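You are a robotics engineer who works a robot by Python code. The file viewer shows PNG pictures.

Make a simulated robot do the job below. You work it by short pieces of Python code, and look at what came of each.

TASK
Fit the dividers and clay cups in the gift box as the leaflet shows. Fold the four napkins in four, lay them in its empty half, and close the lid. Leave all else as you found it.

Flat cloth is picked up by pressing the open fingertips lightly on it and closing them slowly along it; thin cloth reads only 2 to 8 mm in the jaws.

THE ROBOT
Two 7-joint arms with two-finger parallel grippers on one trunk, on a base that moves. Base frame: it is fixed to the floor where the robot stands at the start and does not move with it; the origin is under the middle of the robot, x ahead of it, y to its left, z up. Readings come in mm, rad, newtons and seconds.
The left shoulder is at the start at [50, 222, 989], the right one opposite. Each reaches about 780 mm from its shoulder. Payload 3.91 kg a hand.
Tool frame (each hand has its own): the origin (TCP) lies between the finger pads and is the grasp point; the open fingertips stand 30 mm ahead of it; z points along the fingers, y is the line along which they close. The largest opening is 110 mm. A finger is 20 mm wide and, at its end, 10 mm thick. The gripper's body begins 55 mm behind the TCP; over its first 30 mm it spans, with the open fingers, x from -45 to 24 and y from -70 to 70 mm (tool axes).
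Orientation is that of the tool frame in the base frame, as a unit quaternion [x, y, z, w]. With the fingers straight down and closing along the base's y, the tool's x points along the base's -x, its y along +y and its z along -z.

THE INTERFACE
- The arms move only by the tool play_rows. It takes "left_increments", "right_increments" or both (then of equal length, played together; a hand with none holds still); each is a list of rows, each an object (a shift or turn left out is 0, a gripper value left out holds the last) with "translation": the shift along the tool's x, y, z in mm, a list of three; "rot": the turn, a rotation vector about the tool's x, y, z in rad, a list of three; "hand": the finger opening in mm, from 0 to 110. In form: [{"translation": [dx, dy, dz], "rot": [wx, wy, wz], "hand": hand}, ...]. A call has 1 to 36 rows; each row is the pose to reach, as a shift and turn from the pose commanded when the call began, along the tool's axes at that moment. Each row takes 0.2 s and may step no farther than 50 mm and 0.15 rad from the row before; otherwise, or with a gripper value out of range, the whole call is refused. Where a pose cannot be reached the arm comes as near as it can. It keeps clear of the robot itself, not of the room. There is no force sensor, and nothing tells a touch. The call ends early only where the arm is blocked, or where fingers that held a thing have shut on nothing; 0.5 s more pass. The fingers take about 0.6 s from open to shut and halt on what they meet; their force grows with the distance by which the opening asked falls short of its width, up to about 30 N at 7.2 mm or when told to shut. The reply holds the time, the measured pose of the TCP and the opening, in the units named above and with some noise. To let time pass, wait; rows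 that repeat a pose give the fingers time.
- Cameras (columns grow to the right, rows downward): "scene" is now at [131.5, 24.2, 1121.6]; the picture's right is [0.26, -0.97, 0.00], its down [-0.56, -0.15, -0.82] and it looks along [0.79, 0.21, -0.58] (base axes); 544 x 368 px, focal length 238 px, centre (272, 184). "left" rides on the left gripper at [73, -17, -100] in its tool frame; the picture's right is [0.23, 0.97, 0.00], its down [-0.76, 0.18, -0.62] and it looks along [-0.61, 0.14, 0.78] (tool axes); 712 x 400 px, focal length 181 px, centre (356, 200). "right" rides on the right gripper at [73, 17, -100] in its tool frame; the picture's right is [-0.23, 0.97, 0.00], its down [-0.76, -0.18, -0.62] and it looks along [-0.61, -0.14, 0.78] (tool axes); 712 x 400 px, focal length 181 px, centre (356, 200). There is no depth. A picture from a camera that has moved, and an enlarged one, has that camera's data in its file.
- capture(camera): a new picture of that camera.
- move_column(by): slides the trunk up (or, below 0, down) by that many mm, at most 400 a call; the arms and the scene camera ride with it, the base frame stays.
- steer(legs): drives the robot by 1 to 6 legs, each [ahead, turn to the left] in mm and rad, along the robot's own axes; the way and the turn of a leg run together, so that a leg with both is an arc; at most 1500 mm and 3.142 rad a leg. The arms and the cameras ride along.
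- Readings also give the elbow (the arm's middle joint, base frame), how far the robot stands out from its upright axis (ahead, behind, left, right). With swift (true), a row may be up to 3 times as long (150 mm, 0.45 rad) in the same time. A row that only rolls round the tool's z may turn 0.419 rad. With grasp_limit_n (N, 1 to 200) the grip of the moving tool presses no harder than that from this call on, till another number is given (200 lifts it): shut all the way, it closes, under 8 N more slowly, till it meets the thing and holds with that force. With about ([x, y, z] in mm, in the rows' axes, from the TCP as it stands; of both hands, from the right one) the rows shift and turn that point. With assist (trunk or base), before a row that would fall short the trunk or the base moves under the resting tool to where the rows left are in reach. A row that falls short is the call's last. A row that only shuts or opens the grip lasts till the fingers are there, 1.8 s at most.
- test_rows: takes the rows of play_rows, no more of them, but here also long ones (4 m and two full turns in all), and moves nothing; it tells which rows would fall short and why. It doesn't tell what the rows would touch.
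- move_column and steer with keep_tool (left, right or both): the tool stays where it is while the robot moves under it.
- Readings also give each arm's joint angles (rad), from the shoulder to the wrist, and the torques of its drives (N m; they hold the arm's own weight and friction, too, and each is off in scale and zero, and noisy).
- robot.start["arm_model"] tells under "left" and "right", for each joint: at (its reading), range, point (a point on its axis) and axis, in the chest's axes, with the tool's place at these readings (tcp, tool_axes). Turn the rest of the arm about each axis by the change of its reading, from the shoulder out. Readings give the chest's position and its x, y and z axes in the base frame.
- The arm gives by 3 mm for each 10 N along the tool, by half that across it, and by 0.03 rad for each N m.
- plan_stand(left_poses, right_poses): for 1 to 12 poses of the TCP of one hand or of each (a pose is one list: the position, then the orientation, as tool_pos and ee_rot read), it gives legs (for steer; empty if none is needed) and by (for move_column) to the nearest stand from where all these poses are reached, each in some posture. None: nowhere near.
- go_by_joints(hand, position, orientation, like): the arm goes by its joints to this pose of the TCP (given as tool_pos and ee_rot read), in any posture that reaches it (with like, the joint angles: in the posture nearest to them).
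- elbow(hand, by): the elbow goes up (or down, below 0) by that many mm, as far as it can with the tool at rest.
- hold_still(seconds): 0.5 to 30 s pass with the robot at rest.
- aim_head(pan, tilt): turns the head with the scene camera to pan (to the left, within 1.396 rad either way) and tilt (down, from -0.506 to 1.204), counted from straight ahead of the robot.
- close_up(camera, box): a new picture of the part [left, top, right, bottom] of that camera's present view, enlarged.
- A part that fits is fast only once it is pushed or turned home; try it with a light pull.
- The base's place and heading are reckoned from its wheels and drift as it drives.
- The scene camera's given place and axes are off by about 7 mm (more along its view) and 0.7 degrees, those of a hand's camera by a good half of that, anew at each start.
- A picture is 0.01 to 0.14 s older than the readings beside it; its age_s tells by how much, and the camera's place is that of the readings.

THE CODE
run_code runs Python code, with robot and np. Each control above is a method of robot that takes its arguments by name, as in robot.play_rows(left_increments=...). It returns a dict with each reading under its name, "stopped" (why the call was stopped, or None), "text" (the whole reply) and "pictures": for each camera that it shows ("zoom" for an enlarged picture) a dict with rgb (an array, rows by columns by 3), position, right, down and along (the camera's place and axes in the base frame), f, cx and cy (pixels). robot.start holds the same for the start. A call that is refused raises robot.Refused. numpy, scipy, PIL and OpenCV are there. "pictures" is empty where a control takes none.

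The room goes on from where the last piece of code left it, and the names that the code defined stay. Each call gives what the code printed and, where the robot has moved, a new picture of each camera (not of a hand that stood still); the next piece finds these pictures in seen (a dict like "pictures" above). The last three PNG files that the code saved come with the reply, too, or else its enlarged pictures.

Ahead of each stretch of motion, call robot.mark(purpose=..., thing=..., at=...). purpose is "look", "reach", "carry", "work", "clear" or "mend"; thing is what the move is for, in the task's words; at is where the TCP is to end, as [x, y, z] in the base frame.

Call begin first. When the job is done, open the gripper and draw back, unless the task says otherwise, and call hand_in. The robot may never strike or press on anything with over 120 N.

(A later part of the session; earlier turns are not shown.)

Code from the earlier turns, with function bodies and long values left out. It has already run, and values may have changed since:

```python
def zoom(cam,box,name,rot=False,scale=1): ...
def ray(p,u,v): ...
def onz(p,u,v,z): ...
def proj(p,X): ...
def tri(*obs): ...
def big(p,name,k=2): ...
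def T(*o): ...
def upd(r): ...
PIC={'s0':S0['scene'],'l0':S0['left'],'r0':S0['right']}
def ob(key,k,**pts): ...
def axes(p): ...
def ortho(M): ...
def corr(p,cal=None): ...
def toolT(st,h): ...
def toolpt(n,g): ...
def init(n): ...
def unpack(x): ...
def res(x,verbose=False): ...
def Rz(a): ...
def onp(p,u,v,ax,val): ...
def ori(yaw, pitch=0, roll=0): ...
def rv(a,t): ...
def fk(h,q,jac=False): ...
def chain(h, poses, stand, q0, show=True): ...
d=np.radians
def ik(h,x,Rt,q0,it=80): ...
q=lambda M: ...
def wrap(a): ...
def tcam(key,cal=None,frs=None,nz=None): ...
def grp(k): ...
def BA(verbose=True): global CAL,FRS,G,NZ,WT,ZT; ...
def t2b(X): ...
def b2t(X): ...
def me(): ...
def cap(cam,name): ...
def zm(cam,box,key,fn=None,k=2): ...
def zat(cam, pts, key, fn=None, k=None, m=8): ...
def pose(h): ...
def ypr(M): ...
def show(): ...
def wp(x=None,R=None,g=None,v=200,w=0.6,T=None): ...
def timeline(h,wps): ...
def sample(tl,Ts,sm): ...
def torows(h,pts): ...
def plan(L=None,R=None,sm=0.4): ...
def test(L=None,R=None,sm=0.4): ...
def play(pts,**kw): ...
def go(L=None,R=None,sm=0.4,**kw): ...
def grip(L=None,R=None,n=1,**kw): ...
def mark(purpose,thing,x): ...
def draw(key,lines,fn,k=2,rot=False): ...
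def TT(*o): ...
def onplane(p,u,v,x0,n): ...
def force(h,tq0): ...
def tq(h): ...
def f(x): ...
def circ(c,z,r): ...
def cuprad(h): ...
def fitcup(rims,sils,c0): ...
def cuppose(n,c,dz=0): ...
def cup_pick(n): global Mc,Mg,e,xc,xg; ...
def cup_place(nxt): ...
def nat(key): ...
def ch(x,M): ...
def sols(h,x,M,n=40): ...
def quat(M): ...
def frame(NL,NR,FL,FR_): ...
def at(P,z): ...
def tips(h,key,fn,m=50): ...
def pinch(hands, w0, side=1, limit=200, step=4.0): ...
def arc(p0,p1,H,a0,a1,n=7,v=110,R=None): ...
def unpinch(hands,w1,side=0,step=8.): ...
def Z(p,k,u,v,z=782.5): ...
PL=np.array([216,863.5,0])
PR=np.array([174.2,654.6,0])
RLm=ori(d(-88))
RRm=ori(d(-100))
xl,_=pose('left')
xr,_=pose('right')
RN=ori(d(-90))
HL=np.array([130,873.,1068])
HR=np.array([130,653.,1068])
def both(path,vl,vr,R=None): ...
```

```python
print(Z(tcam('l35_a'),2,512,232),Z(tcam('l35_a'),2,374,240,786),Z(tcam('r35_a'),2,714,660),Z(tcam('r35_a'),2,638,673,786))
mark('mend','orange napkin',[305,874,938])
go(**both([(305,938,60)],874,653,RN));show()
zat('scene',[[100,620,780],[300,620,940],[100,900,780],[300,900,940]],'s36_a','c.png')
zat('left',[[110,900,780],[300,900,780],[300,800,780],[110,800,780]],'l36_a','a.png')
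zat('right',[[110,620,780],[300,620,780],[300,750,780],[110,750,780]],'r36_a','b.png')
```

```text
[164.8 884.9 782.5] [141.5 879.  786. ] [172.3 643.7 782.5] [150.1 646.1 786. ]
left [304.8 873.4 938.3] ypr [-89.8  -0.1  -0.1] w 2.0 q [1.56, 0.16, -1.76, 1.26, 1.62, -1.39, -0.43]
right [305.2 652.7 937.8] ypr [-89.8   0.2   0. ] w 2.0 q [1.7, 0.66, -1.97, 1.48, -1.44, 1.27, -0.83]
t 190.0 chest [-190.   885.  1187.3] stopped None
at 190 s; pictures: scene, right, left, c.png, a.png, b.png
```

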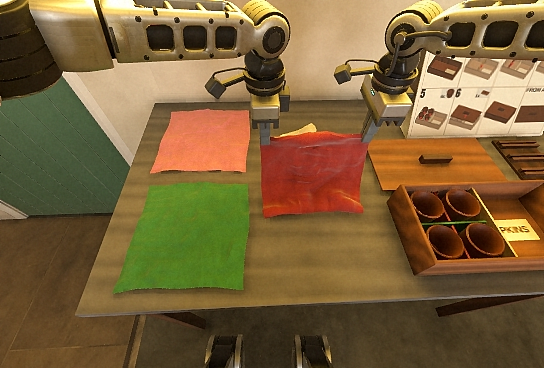

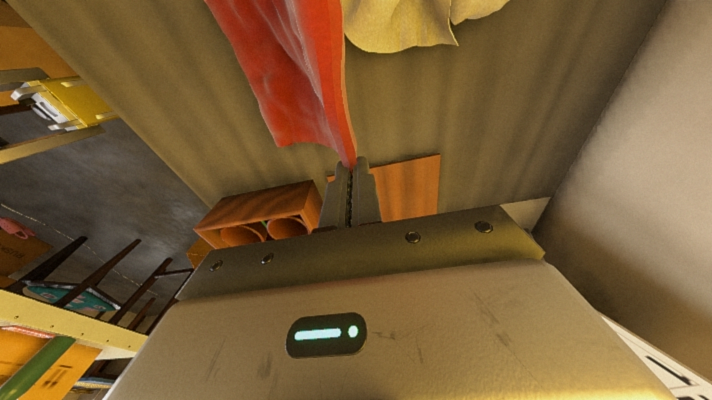

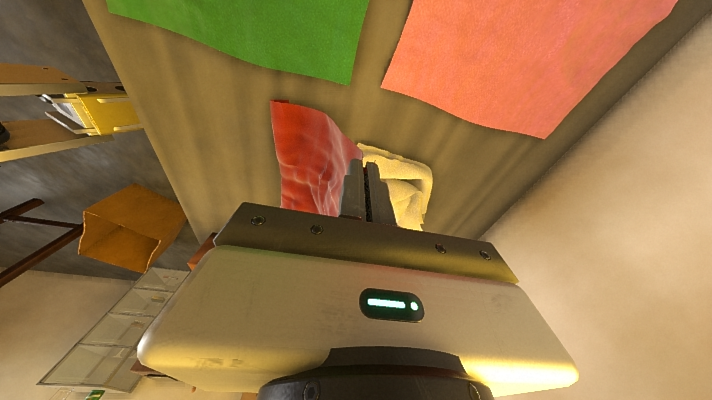

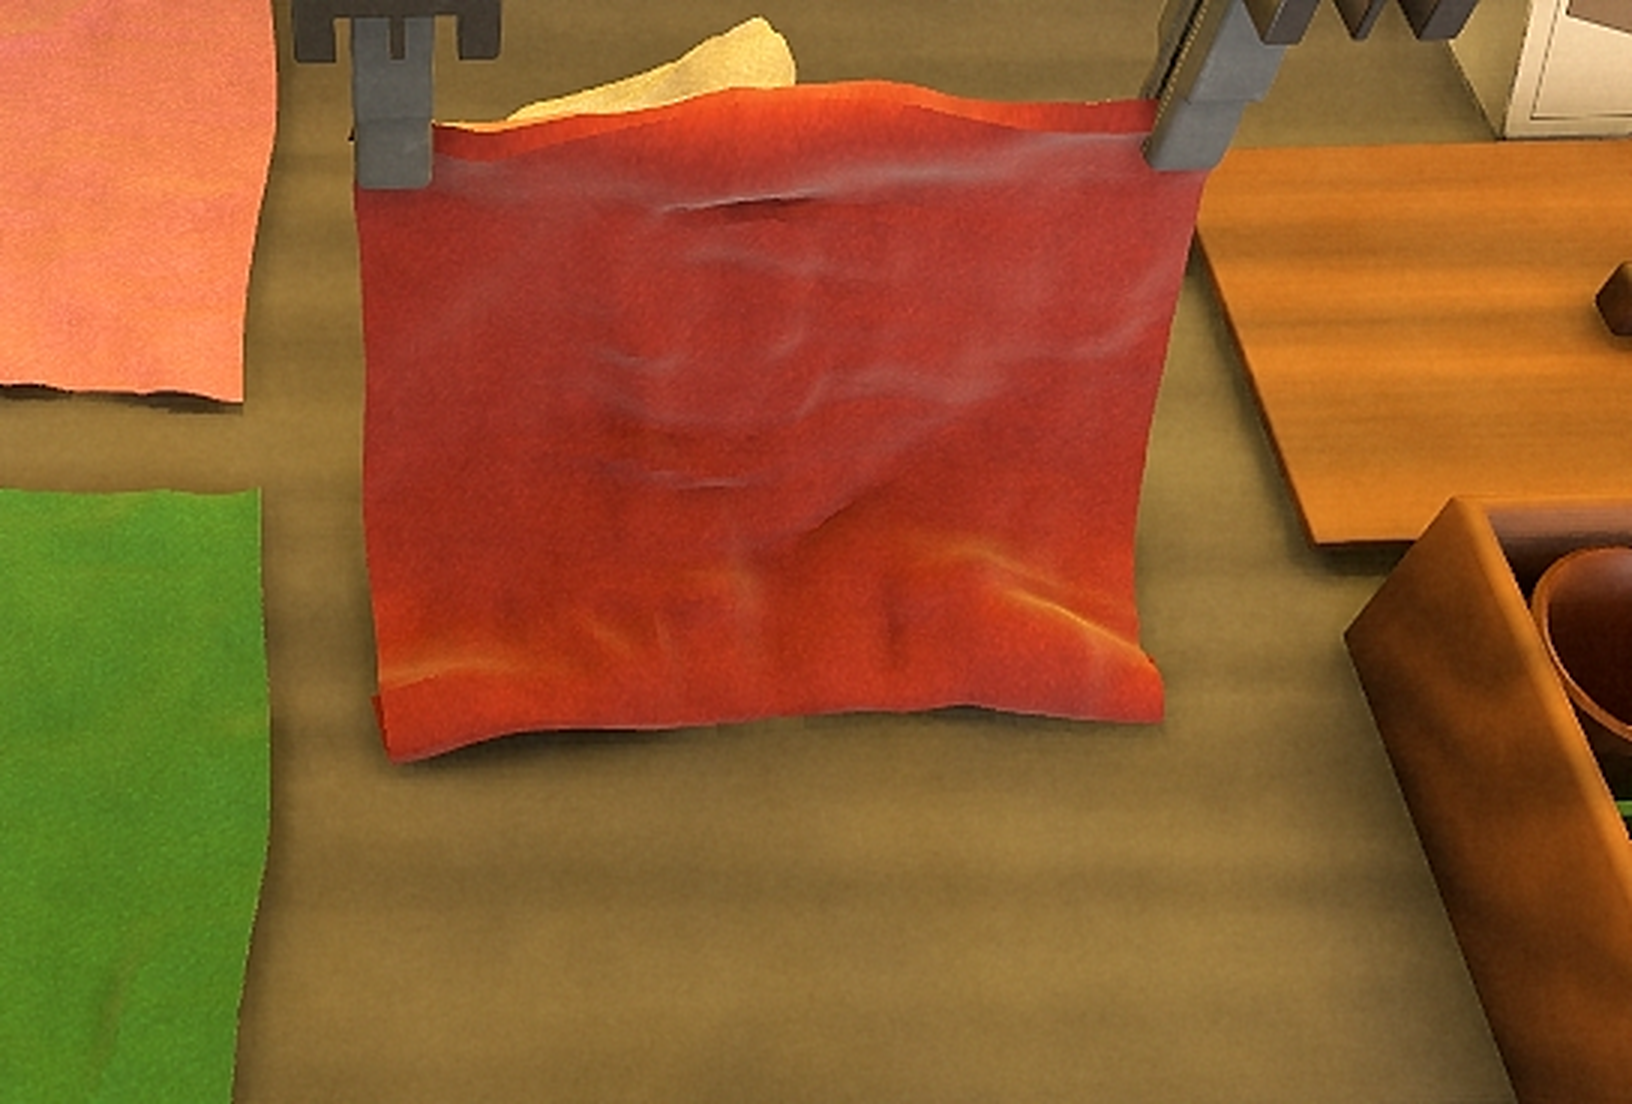

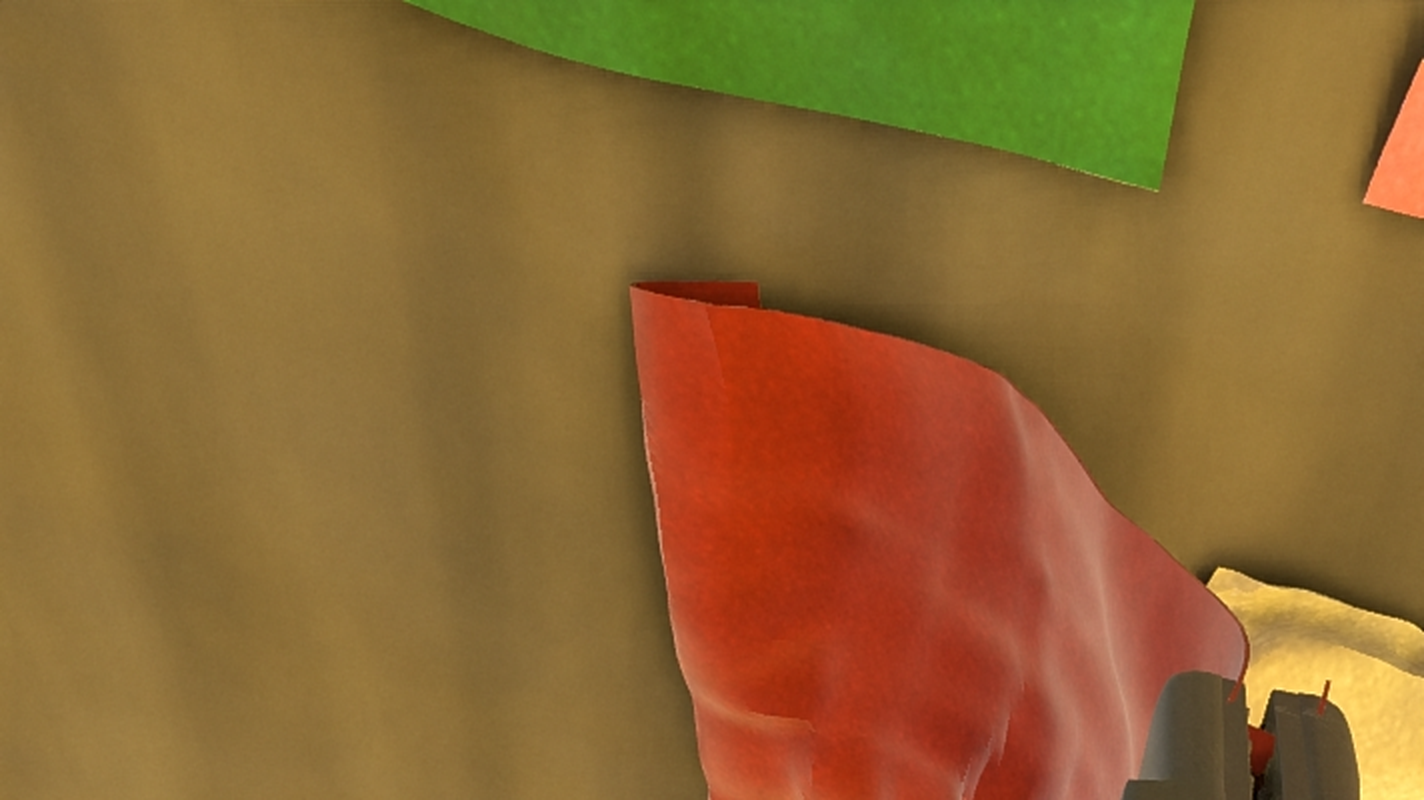

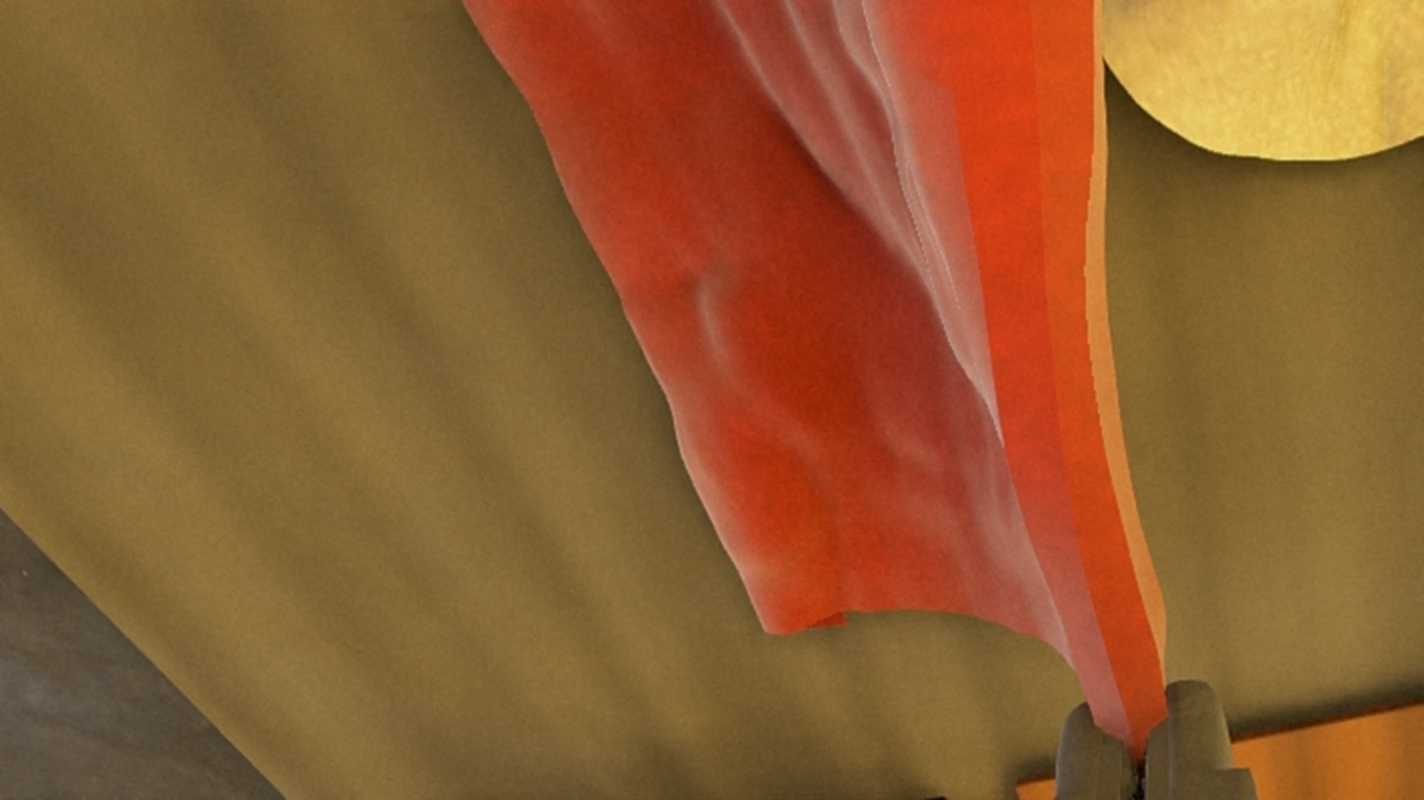

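```python
import inspect
show()
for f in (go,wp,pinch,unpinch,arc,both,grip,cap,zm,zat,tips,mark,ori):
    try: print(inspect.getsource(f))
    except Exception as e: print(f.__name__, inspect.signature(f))
cap('scene','s'); cap('left','l'); cap('right','r')
from PIL import Image
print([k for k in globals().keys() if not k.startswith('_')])
```

```text
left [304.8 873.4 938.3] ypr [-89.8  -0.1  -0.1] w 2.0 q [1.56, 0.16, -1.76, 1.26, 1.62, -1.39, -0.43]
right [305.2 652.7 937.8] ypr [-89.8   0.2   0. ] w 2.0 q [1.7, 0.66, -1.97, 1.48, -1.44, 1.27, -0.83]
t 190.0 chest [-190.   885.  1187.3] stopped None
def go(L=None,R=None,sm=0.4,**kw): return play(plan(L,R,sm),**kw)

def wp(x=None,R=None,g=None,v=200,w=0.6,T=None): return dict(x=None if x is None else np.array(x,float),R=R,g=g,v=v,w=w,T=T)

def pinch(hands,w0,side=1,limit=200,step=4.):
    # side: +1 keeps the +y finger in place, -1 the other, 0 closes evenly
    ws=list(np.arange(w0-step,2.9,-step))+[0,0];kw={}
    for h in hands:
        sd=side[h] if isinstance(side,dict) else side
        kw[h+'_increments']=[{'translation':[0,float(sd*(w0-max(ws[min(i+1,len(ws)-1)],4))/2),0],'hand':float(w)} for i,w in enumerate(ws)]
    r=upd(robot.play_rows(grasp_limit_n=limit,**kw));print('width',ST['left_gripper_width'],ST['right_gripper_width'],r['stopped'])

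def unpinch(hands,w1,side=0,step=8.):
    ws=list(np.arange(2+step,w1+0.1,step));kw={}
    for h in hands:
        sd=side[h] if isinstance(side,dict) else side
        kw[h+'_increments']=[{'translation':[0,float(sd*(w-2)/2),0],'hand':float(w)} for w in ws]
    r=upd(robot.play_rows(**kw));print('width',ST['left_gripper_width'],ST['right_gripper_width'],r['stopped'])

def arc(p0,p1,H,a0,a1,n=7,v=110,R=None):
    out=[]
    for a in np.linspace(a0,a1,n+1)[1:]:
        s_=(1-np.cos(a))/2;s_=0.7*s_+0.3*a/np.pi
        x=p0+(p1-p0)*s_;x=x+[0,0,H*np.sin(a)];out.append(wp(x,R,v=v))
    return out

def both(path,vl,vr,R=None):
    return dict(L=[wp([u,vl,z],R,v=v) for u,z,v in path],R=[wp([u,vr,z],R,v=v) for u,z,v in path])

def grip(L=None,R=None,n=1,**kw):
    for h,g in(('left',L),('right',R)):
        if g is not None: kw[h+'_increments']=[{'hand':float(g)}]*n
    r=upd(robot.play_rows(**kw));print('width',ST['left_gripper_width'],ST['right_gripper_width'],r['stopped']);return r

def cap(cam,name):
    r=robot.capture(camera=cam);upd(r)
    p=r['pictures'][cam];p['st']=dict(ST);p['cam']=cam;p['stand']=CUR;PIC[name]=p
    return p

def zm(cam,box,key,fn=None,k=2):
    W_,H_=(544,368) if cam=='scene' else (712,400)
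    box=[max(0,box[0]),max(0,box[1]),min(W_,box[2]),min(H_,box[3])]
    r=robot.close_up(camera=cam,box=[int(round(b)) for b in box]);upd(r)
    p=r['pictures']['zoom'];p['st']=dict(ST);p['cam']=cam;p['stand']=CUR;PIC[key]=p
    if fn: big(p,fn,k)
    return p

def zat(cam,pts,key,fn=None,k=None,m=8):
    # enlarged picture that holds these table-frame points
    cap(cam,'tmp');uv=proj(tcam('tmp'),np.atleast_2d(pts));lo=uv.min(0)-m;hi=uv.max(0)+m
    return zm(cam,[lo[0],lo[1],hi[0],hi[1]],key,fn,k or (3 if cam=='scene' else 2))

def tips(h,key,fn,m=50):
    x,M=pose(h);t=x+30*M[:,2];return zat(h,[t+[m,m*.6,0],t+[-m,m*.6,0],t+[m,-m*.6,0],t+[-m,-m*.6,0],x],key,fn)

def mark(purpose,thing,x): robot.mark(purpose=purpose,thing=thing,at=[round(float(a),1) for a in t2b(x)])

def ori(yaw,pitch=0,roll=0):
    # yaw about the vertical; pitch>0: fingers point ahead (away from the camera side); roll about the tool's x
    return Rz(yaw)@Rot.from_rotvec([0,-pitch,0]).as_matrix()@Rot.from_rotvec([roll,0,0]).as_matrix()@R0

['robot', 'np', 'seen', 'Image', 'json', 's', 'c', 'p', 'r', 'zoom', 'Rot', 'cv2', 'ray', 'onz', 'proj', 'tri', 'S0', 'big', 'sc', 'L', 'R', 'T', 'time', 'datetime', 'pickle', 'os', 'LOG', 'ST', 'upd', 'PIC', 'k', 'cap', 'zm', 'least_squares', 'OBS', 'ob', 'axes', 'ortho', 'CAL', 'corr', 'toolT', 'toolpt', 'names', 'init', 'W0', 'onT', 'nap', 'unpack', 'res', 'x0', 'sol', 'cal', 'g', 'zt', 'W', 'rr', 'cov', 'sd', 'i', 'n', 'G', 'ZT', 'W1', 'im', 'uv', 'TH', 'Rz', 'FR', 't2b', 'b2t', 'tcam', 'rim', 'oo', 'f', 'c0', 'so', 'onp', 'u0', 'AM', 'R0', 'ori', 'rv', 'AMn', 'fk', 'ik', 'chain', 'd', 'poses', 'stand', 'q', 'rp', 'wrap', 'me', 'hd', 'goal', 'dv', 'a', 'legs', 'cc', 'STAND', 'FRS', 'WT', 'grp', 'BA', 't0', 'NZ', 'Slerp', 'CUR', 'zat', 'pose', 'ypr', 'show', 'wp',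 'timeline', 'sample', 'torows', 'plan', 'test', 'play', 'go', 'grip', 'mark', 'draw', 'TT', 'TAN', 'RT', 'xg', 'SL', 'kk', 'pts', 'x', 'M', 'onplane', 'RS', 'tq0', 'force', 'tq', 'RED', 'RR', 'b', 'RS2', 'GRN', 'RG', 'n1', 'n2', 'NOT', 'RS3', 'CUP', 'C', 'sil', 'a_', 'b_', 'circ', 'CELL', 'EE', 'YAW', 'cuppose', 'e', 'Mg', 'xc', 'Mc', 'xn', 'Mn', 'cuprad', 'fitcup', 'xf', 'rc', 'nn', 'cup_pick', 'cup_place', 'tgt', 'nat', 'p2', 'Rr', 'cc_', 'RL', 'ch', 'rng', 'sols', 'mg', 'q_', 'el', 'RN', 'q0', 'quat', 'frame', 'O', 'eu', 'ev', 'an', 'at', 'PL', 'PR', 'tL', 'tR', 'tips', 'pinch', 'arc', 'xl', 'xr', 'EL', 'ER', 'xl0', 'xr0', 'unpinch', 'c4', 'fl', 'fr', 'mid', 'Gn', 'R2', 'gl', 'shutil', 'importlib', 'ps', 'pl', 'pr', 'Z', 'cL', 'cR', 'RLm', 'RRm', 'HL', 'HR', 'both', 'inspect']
at 190 s; pictures: none, as the robot has not moved
```

```python
big(PIC['s'],'s.png',2); big(PIC['l'],'l.png',2); big(PIC['r'],'r.png',2)
```

```text
at 190 s; pictures: s.png, l.png, r.png
```

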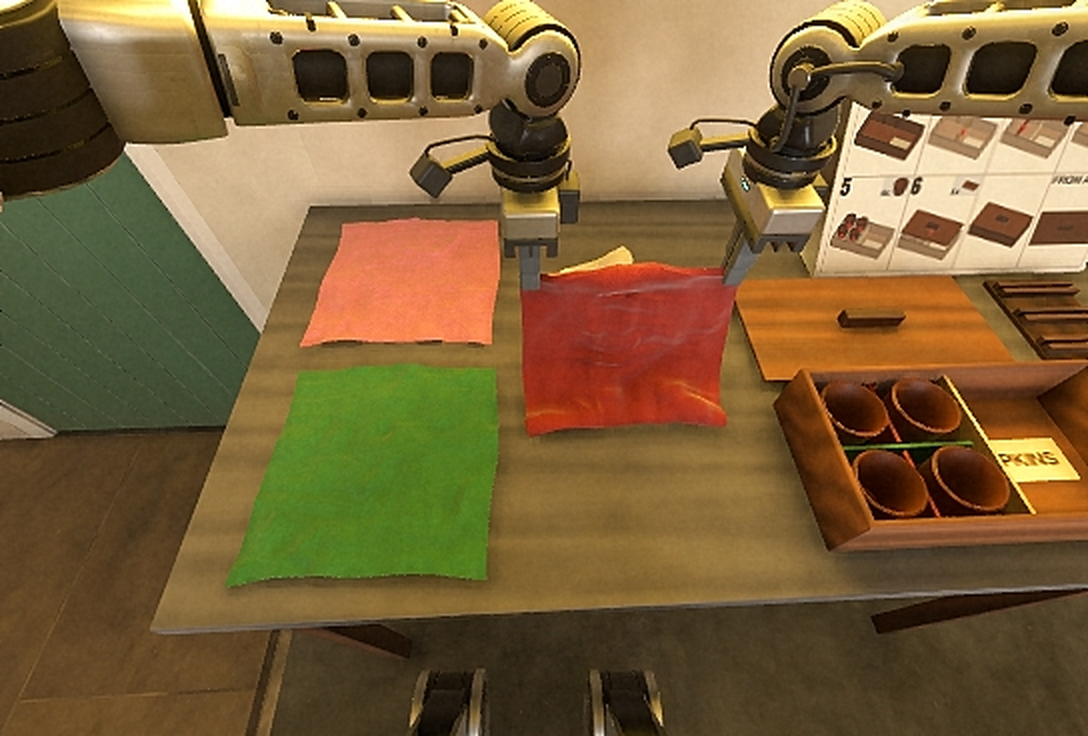

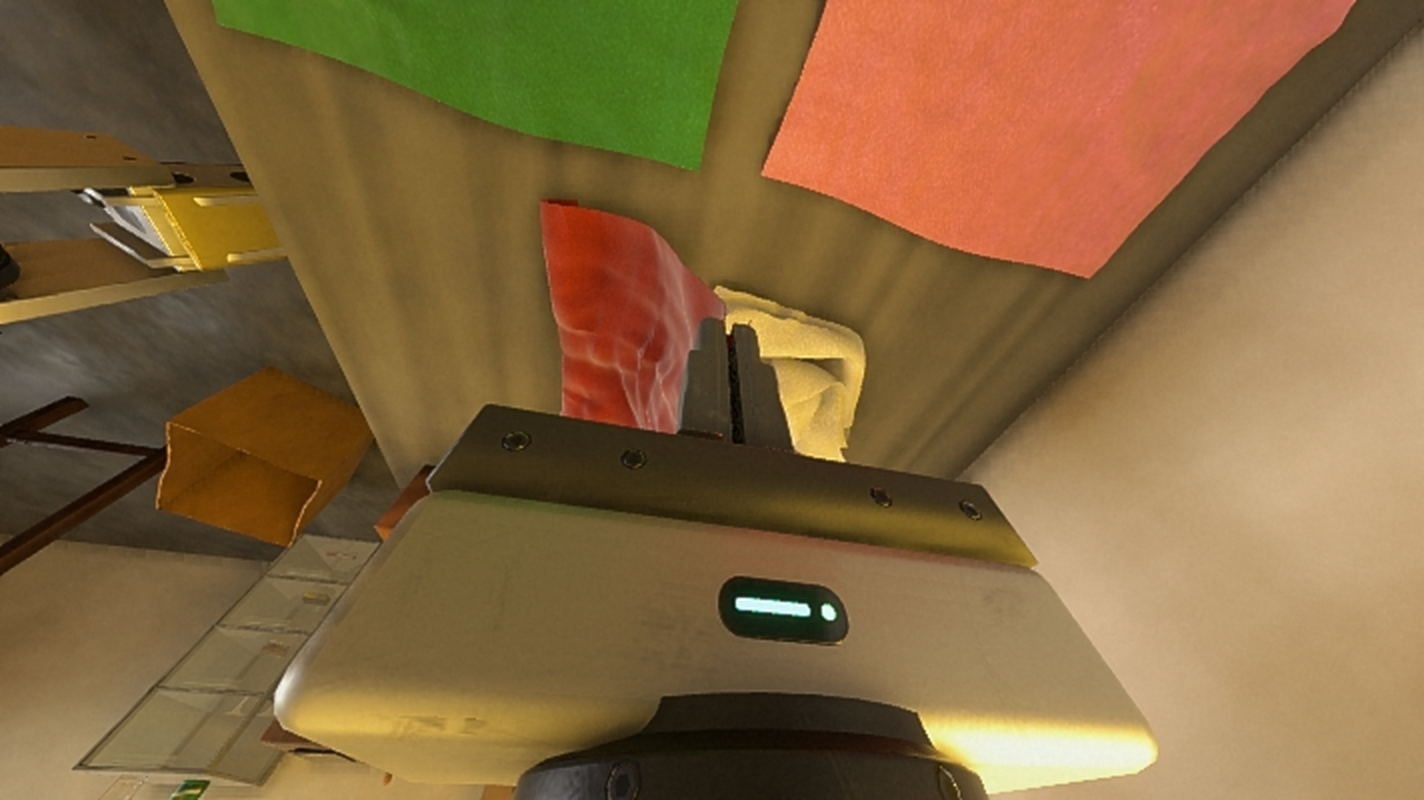

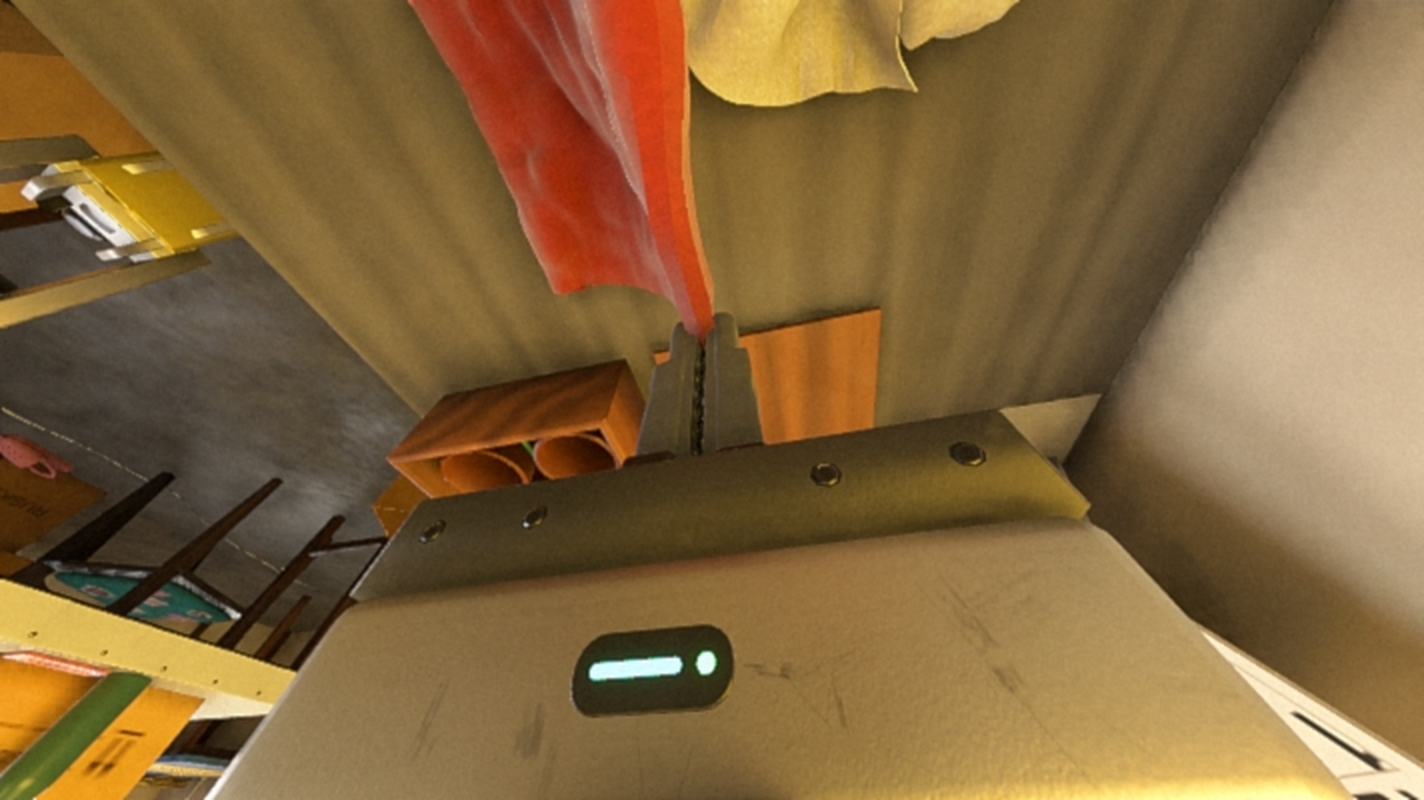

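```python
zat('scene',[[170,900,780],[170,630,780],[305,900,915],[305,630,915]],'z1','z1.png')
zat('left',[[160,920,780],[160,800,780],[290,920,780],[290,800,860]],'z2','z2.png')
zat('right',[[160,700,780],[160,610,780],[290,700,850],[290,610,780]],'z3','z3.png')
```

```text
at 190 s; pictures: z1.png, z2.png, z3.png
```

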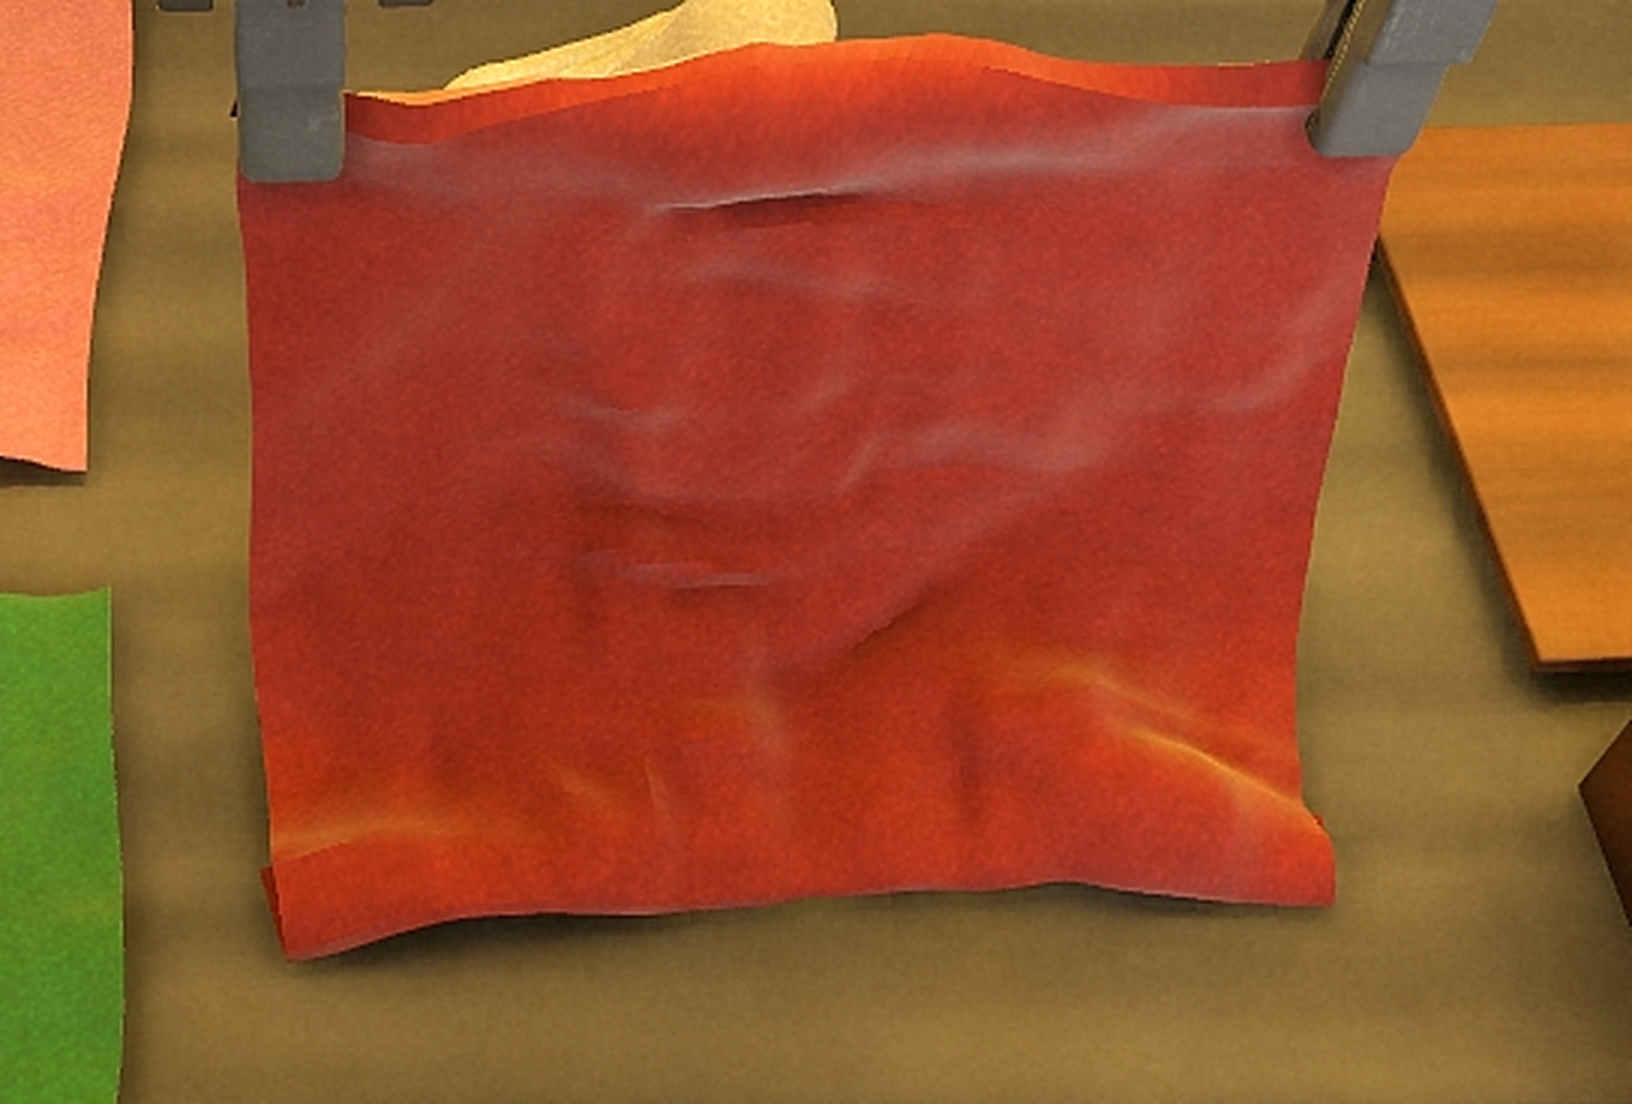

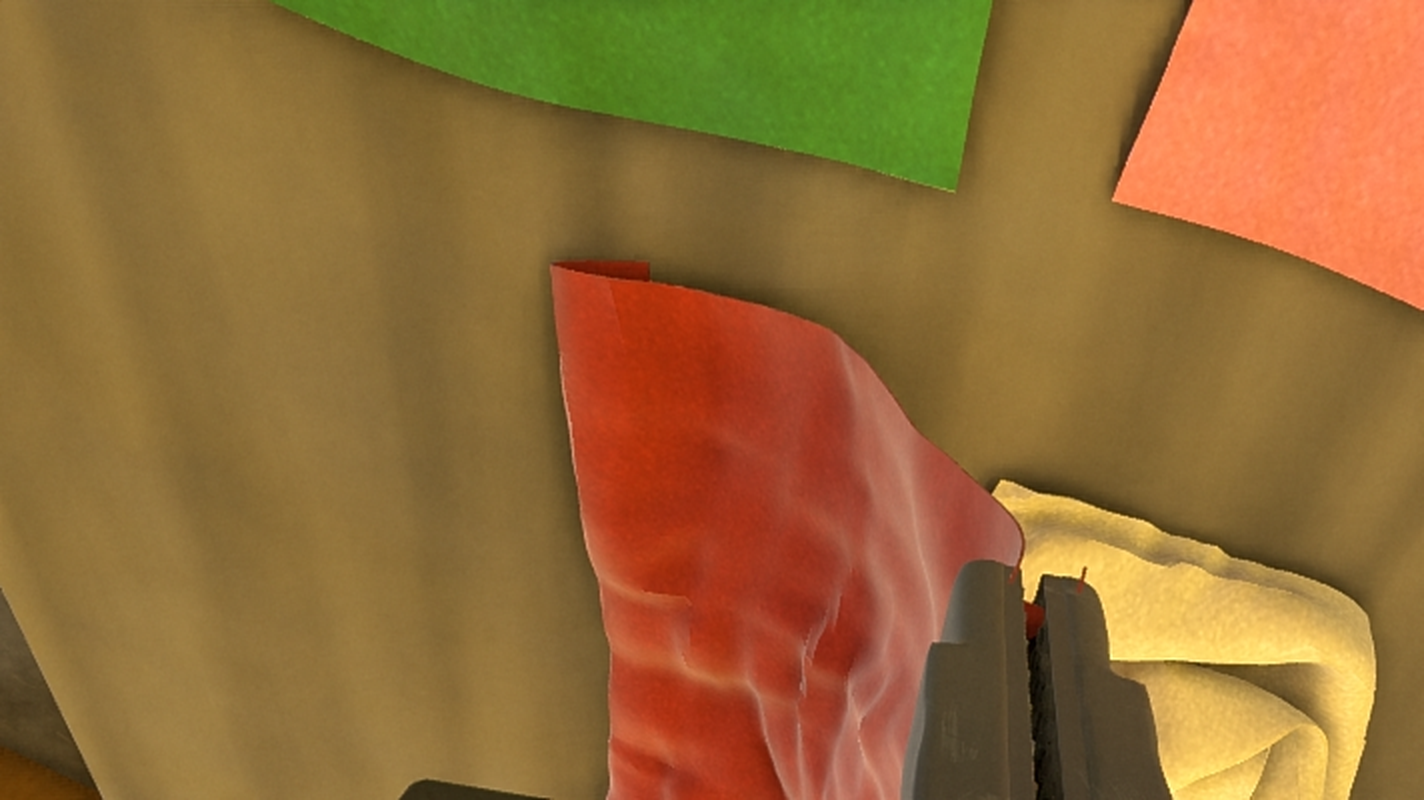

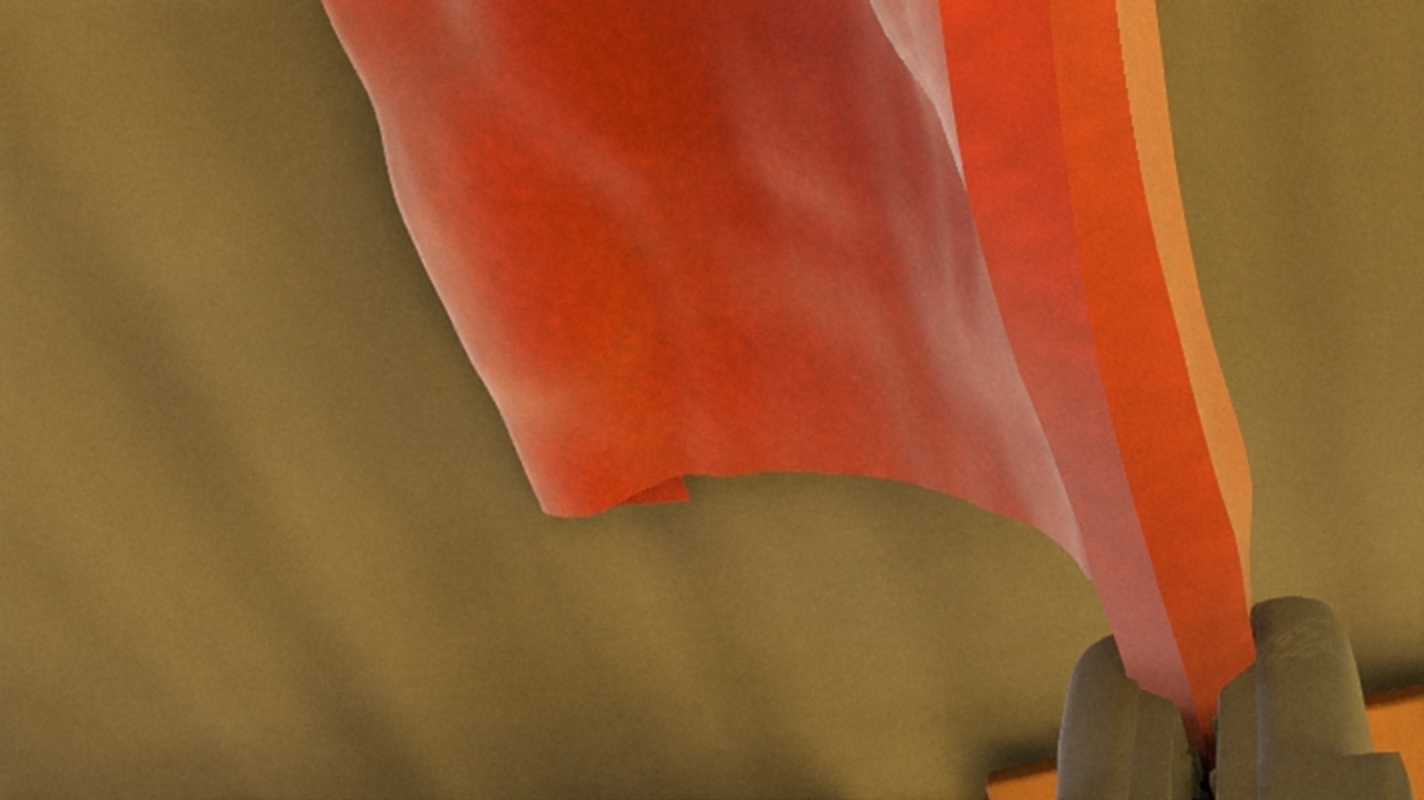

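```python
kw=both([(285,1000,140),(268,1058,120)],873.4,652.7,RN)
test(**kw)
mark('mend','orange napkin',[268,652.7,1058])
go(**kw); show()
zat('scene',[[200,900,780],[200,630,780],[305,900,1030],[305,630,1030]],'z1','z1.png')
zat('left',[[200,920,780],[200,700,780],[330,920,780],[330,700,860]],'z2','z2.png')
zat('right',[[200,800,780],[200,610,780],[330,800,850],[330,610,780]],'z3','z3.png')
```

```text
7 rows: every row is in reach
left [ 267.6  873.9 1058.4] ypr [-89.8  -0.2  -0. ] w 2.0 q [1.76, 0.23, -1.64, 1.45, 1.76, -1.58, -0.31]
right [ 268.4  653.1 1058. ] ypr [-90.2   0.   -0.3] w 2.0 q [1.93, 0.77, -1.87, 1.67, -1.32, 1.51, -0.76]
t 191.8 chest [-190.1  885.  1188.2] stopped None
at 193 s; pictures: scene, right, left, z1.png, z2.png, z3.png
```

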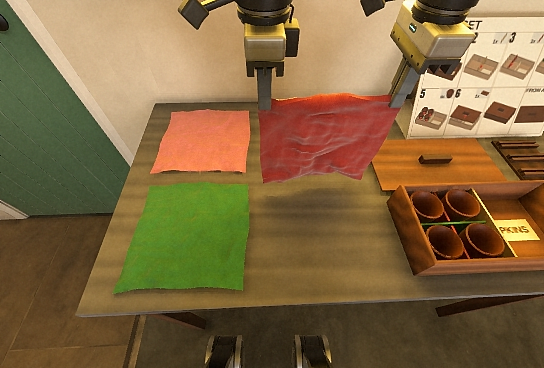

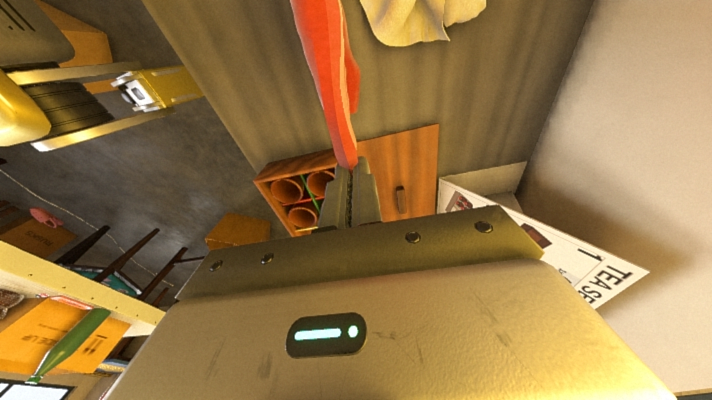

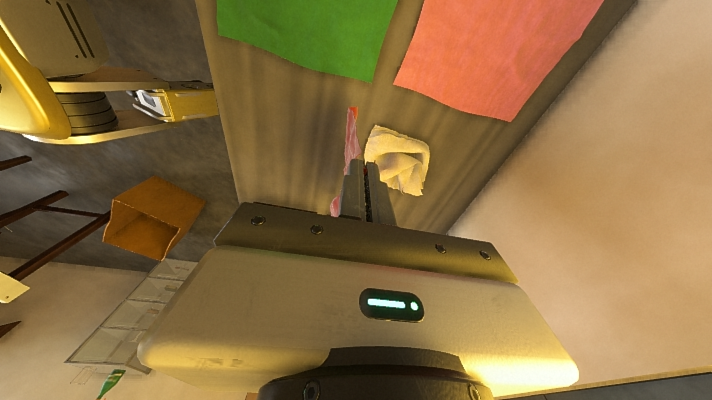

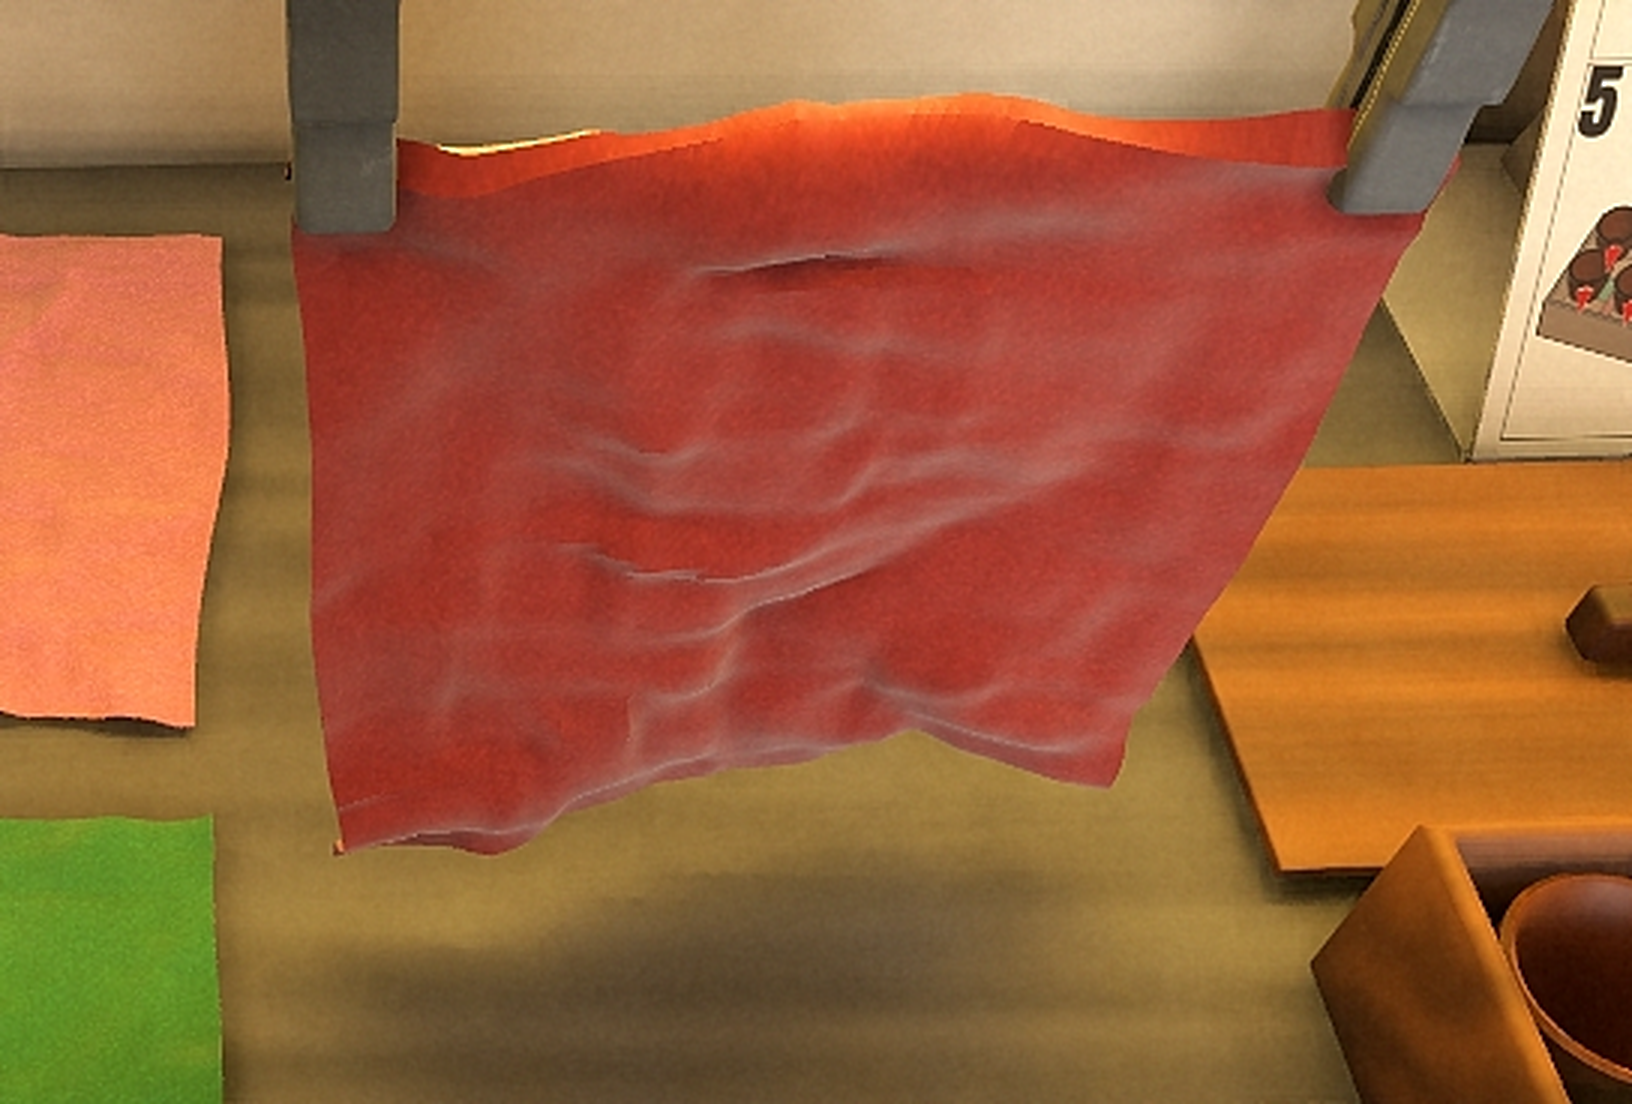

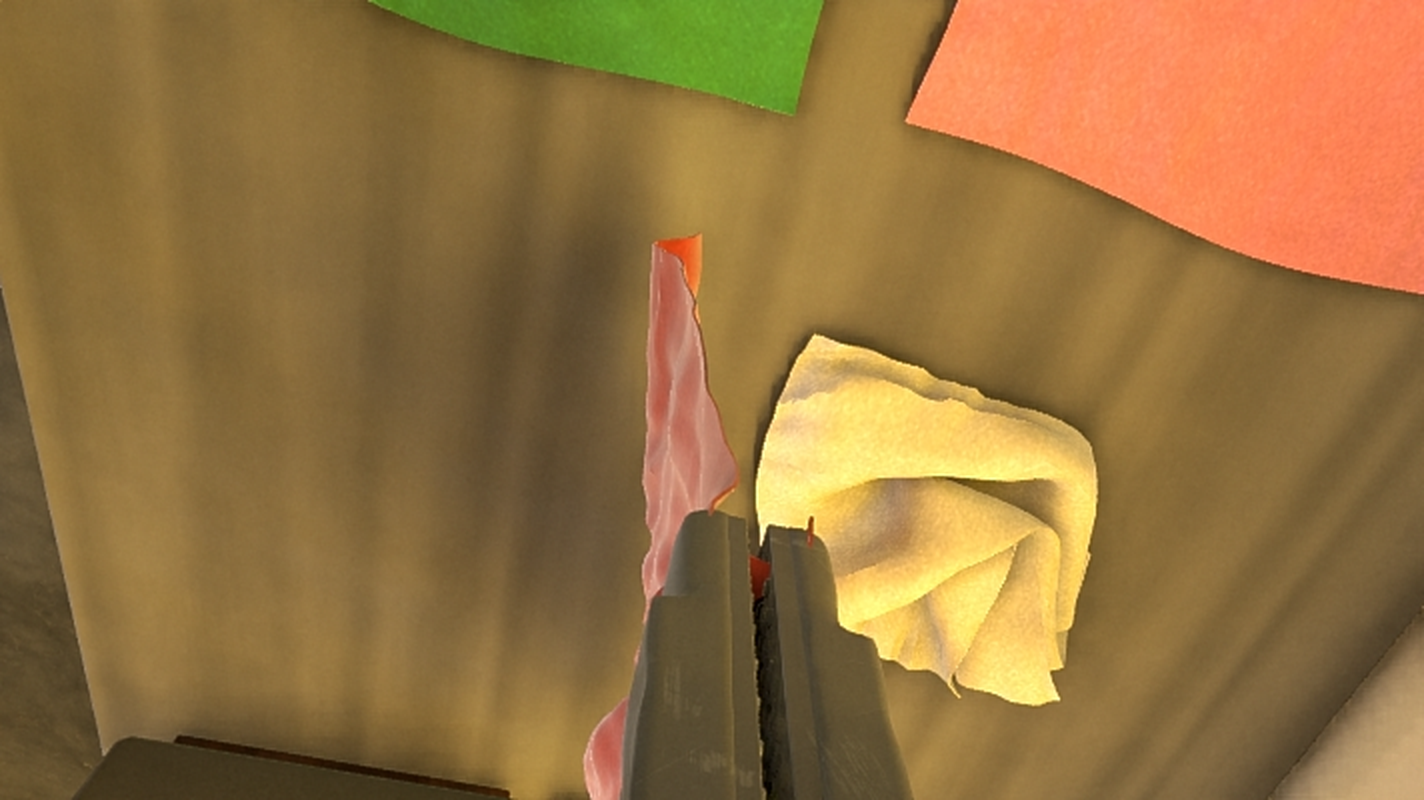

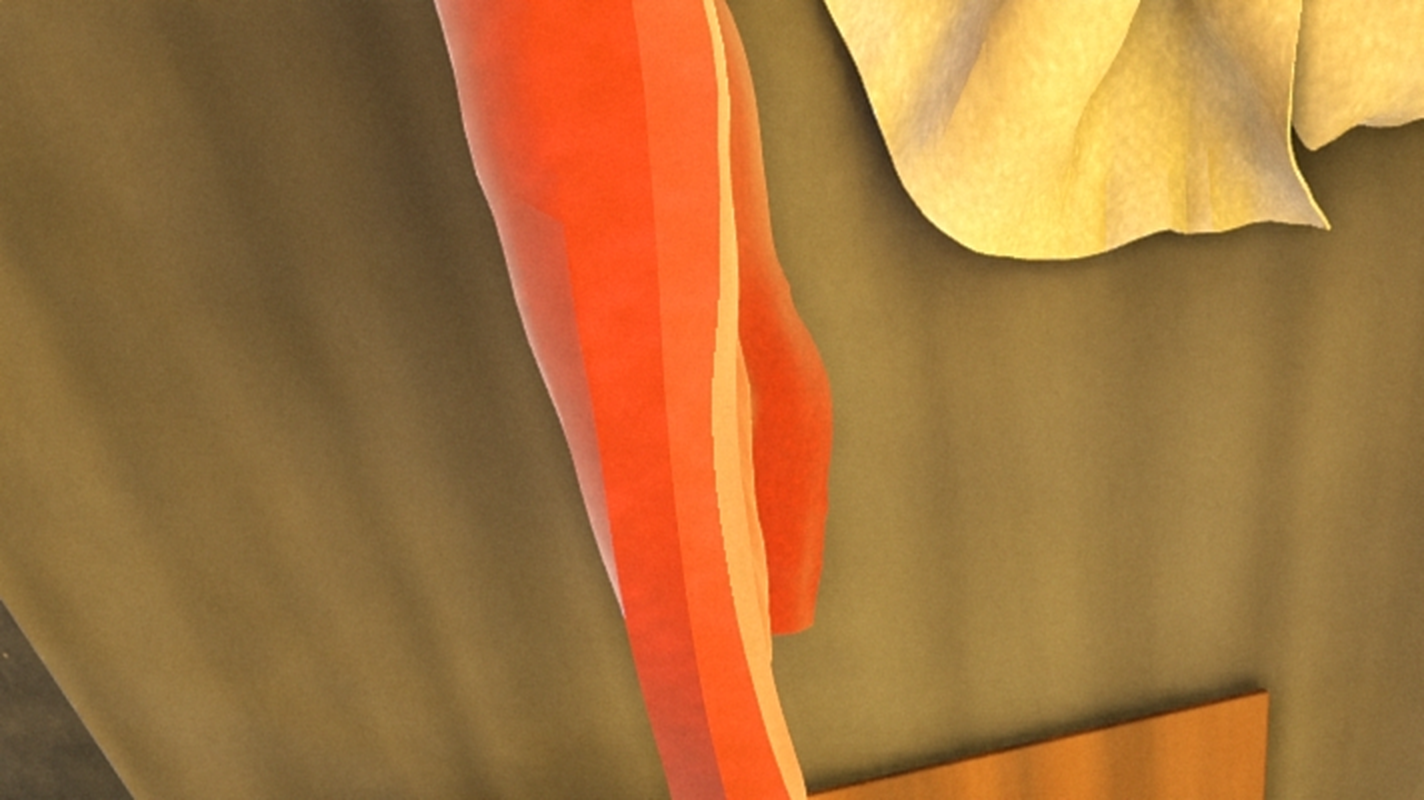

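```python
kw=both([(264,1015,110),(228,972,110),(160,908,120),(92,856,110)],873.4,652.7,RN)
test(**kw)
mark('mend','orange napkin',[92,652.7,856])
go(**kw); show()
zat('scene',[[60,900,780],[60,630,780],[305,900,780],[305,630,780]],'z1','z1.png')
zat('left',[[80,920,780],[80,750,780],[320,920,780],[320,750,780]],'z2','z2.png')
zat('right',[[80,800,780],[80,610,780],[320,800,780],[320,610,780]],'z3','z3.png')
```

```text
15 rows: every row is in reach
left off by [1.7 0.3 0.4] 0.3 deg
left [ 93.7 873.7 856.4] ypr [-90.1   0.2   0.1] w 2.0 q [1.42, 0.22, -1.95, 1.99, 1.26, -1.26, 0.32]
right [ 92.9 652.6 855.7] ypr [-90.2  -0.1   0.1] w 2.0 q [1.53, 1.03, -2.13, 2.28, -2.0, 1.14, -0.26]
t 197.5 chest [-190.1  885.  1189.4] stopped None
at 197 s; pictures: scene, right, left, z1.png, z2.png, z3.png
```

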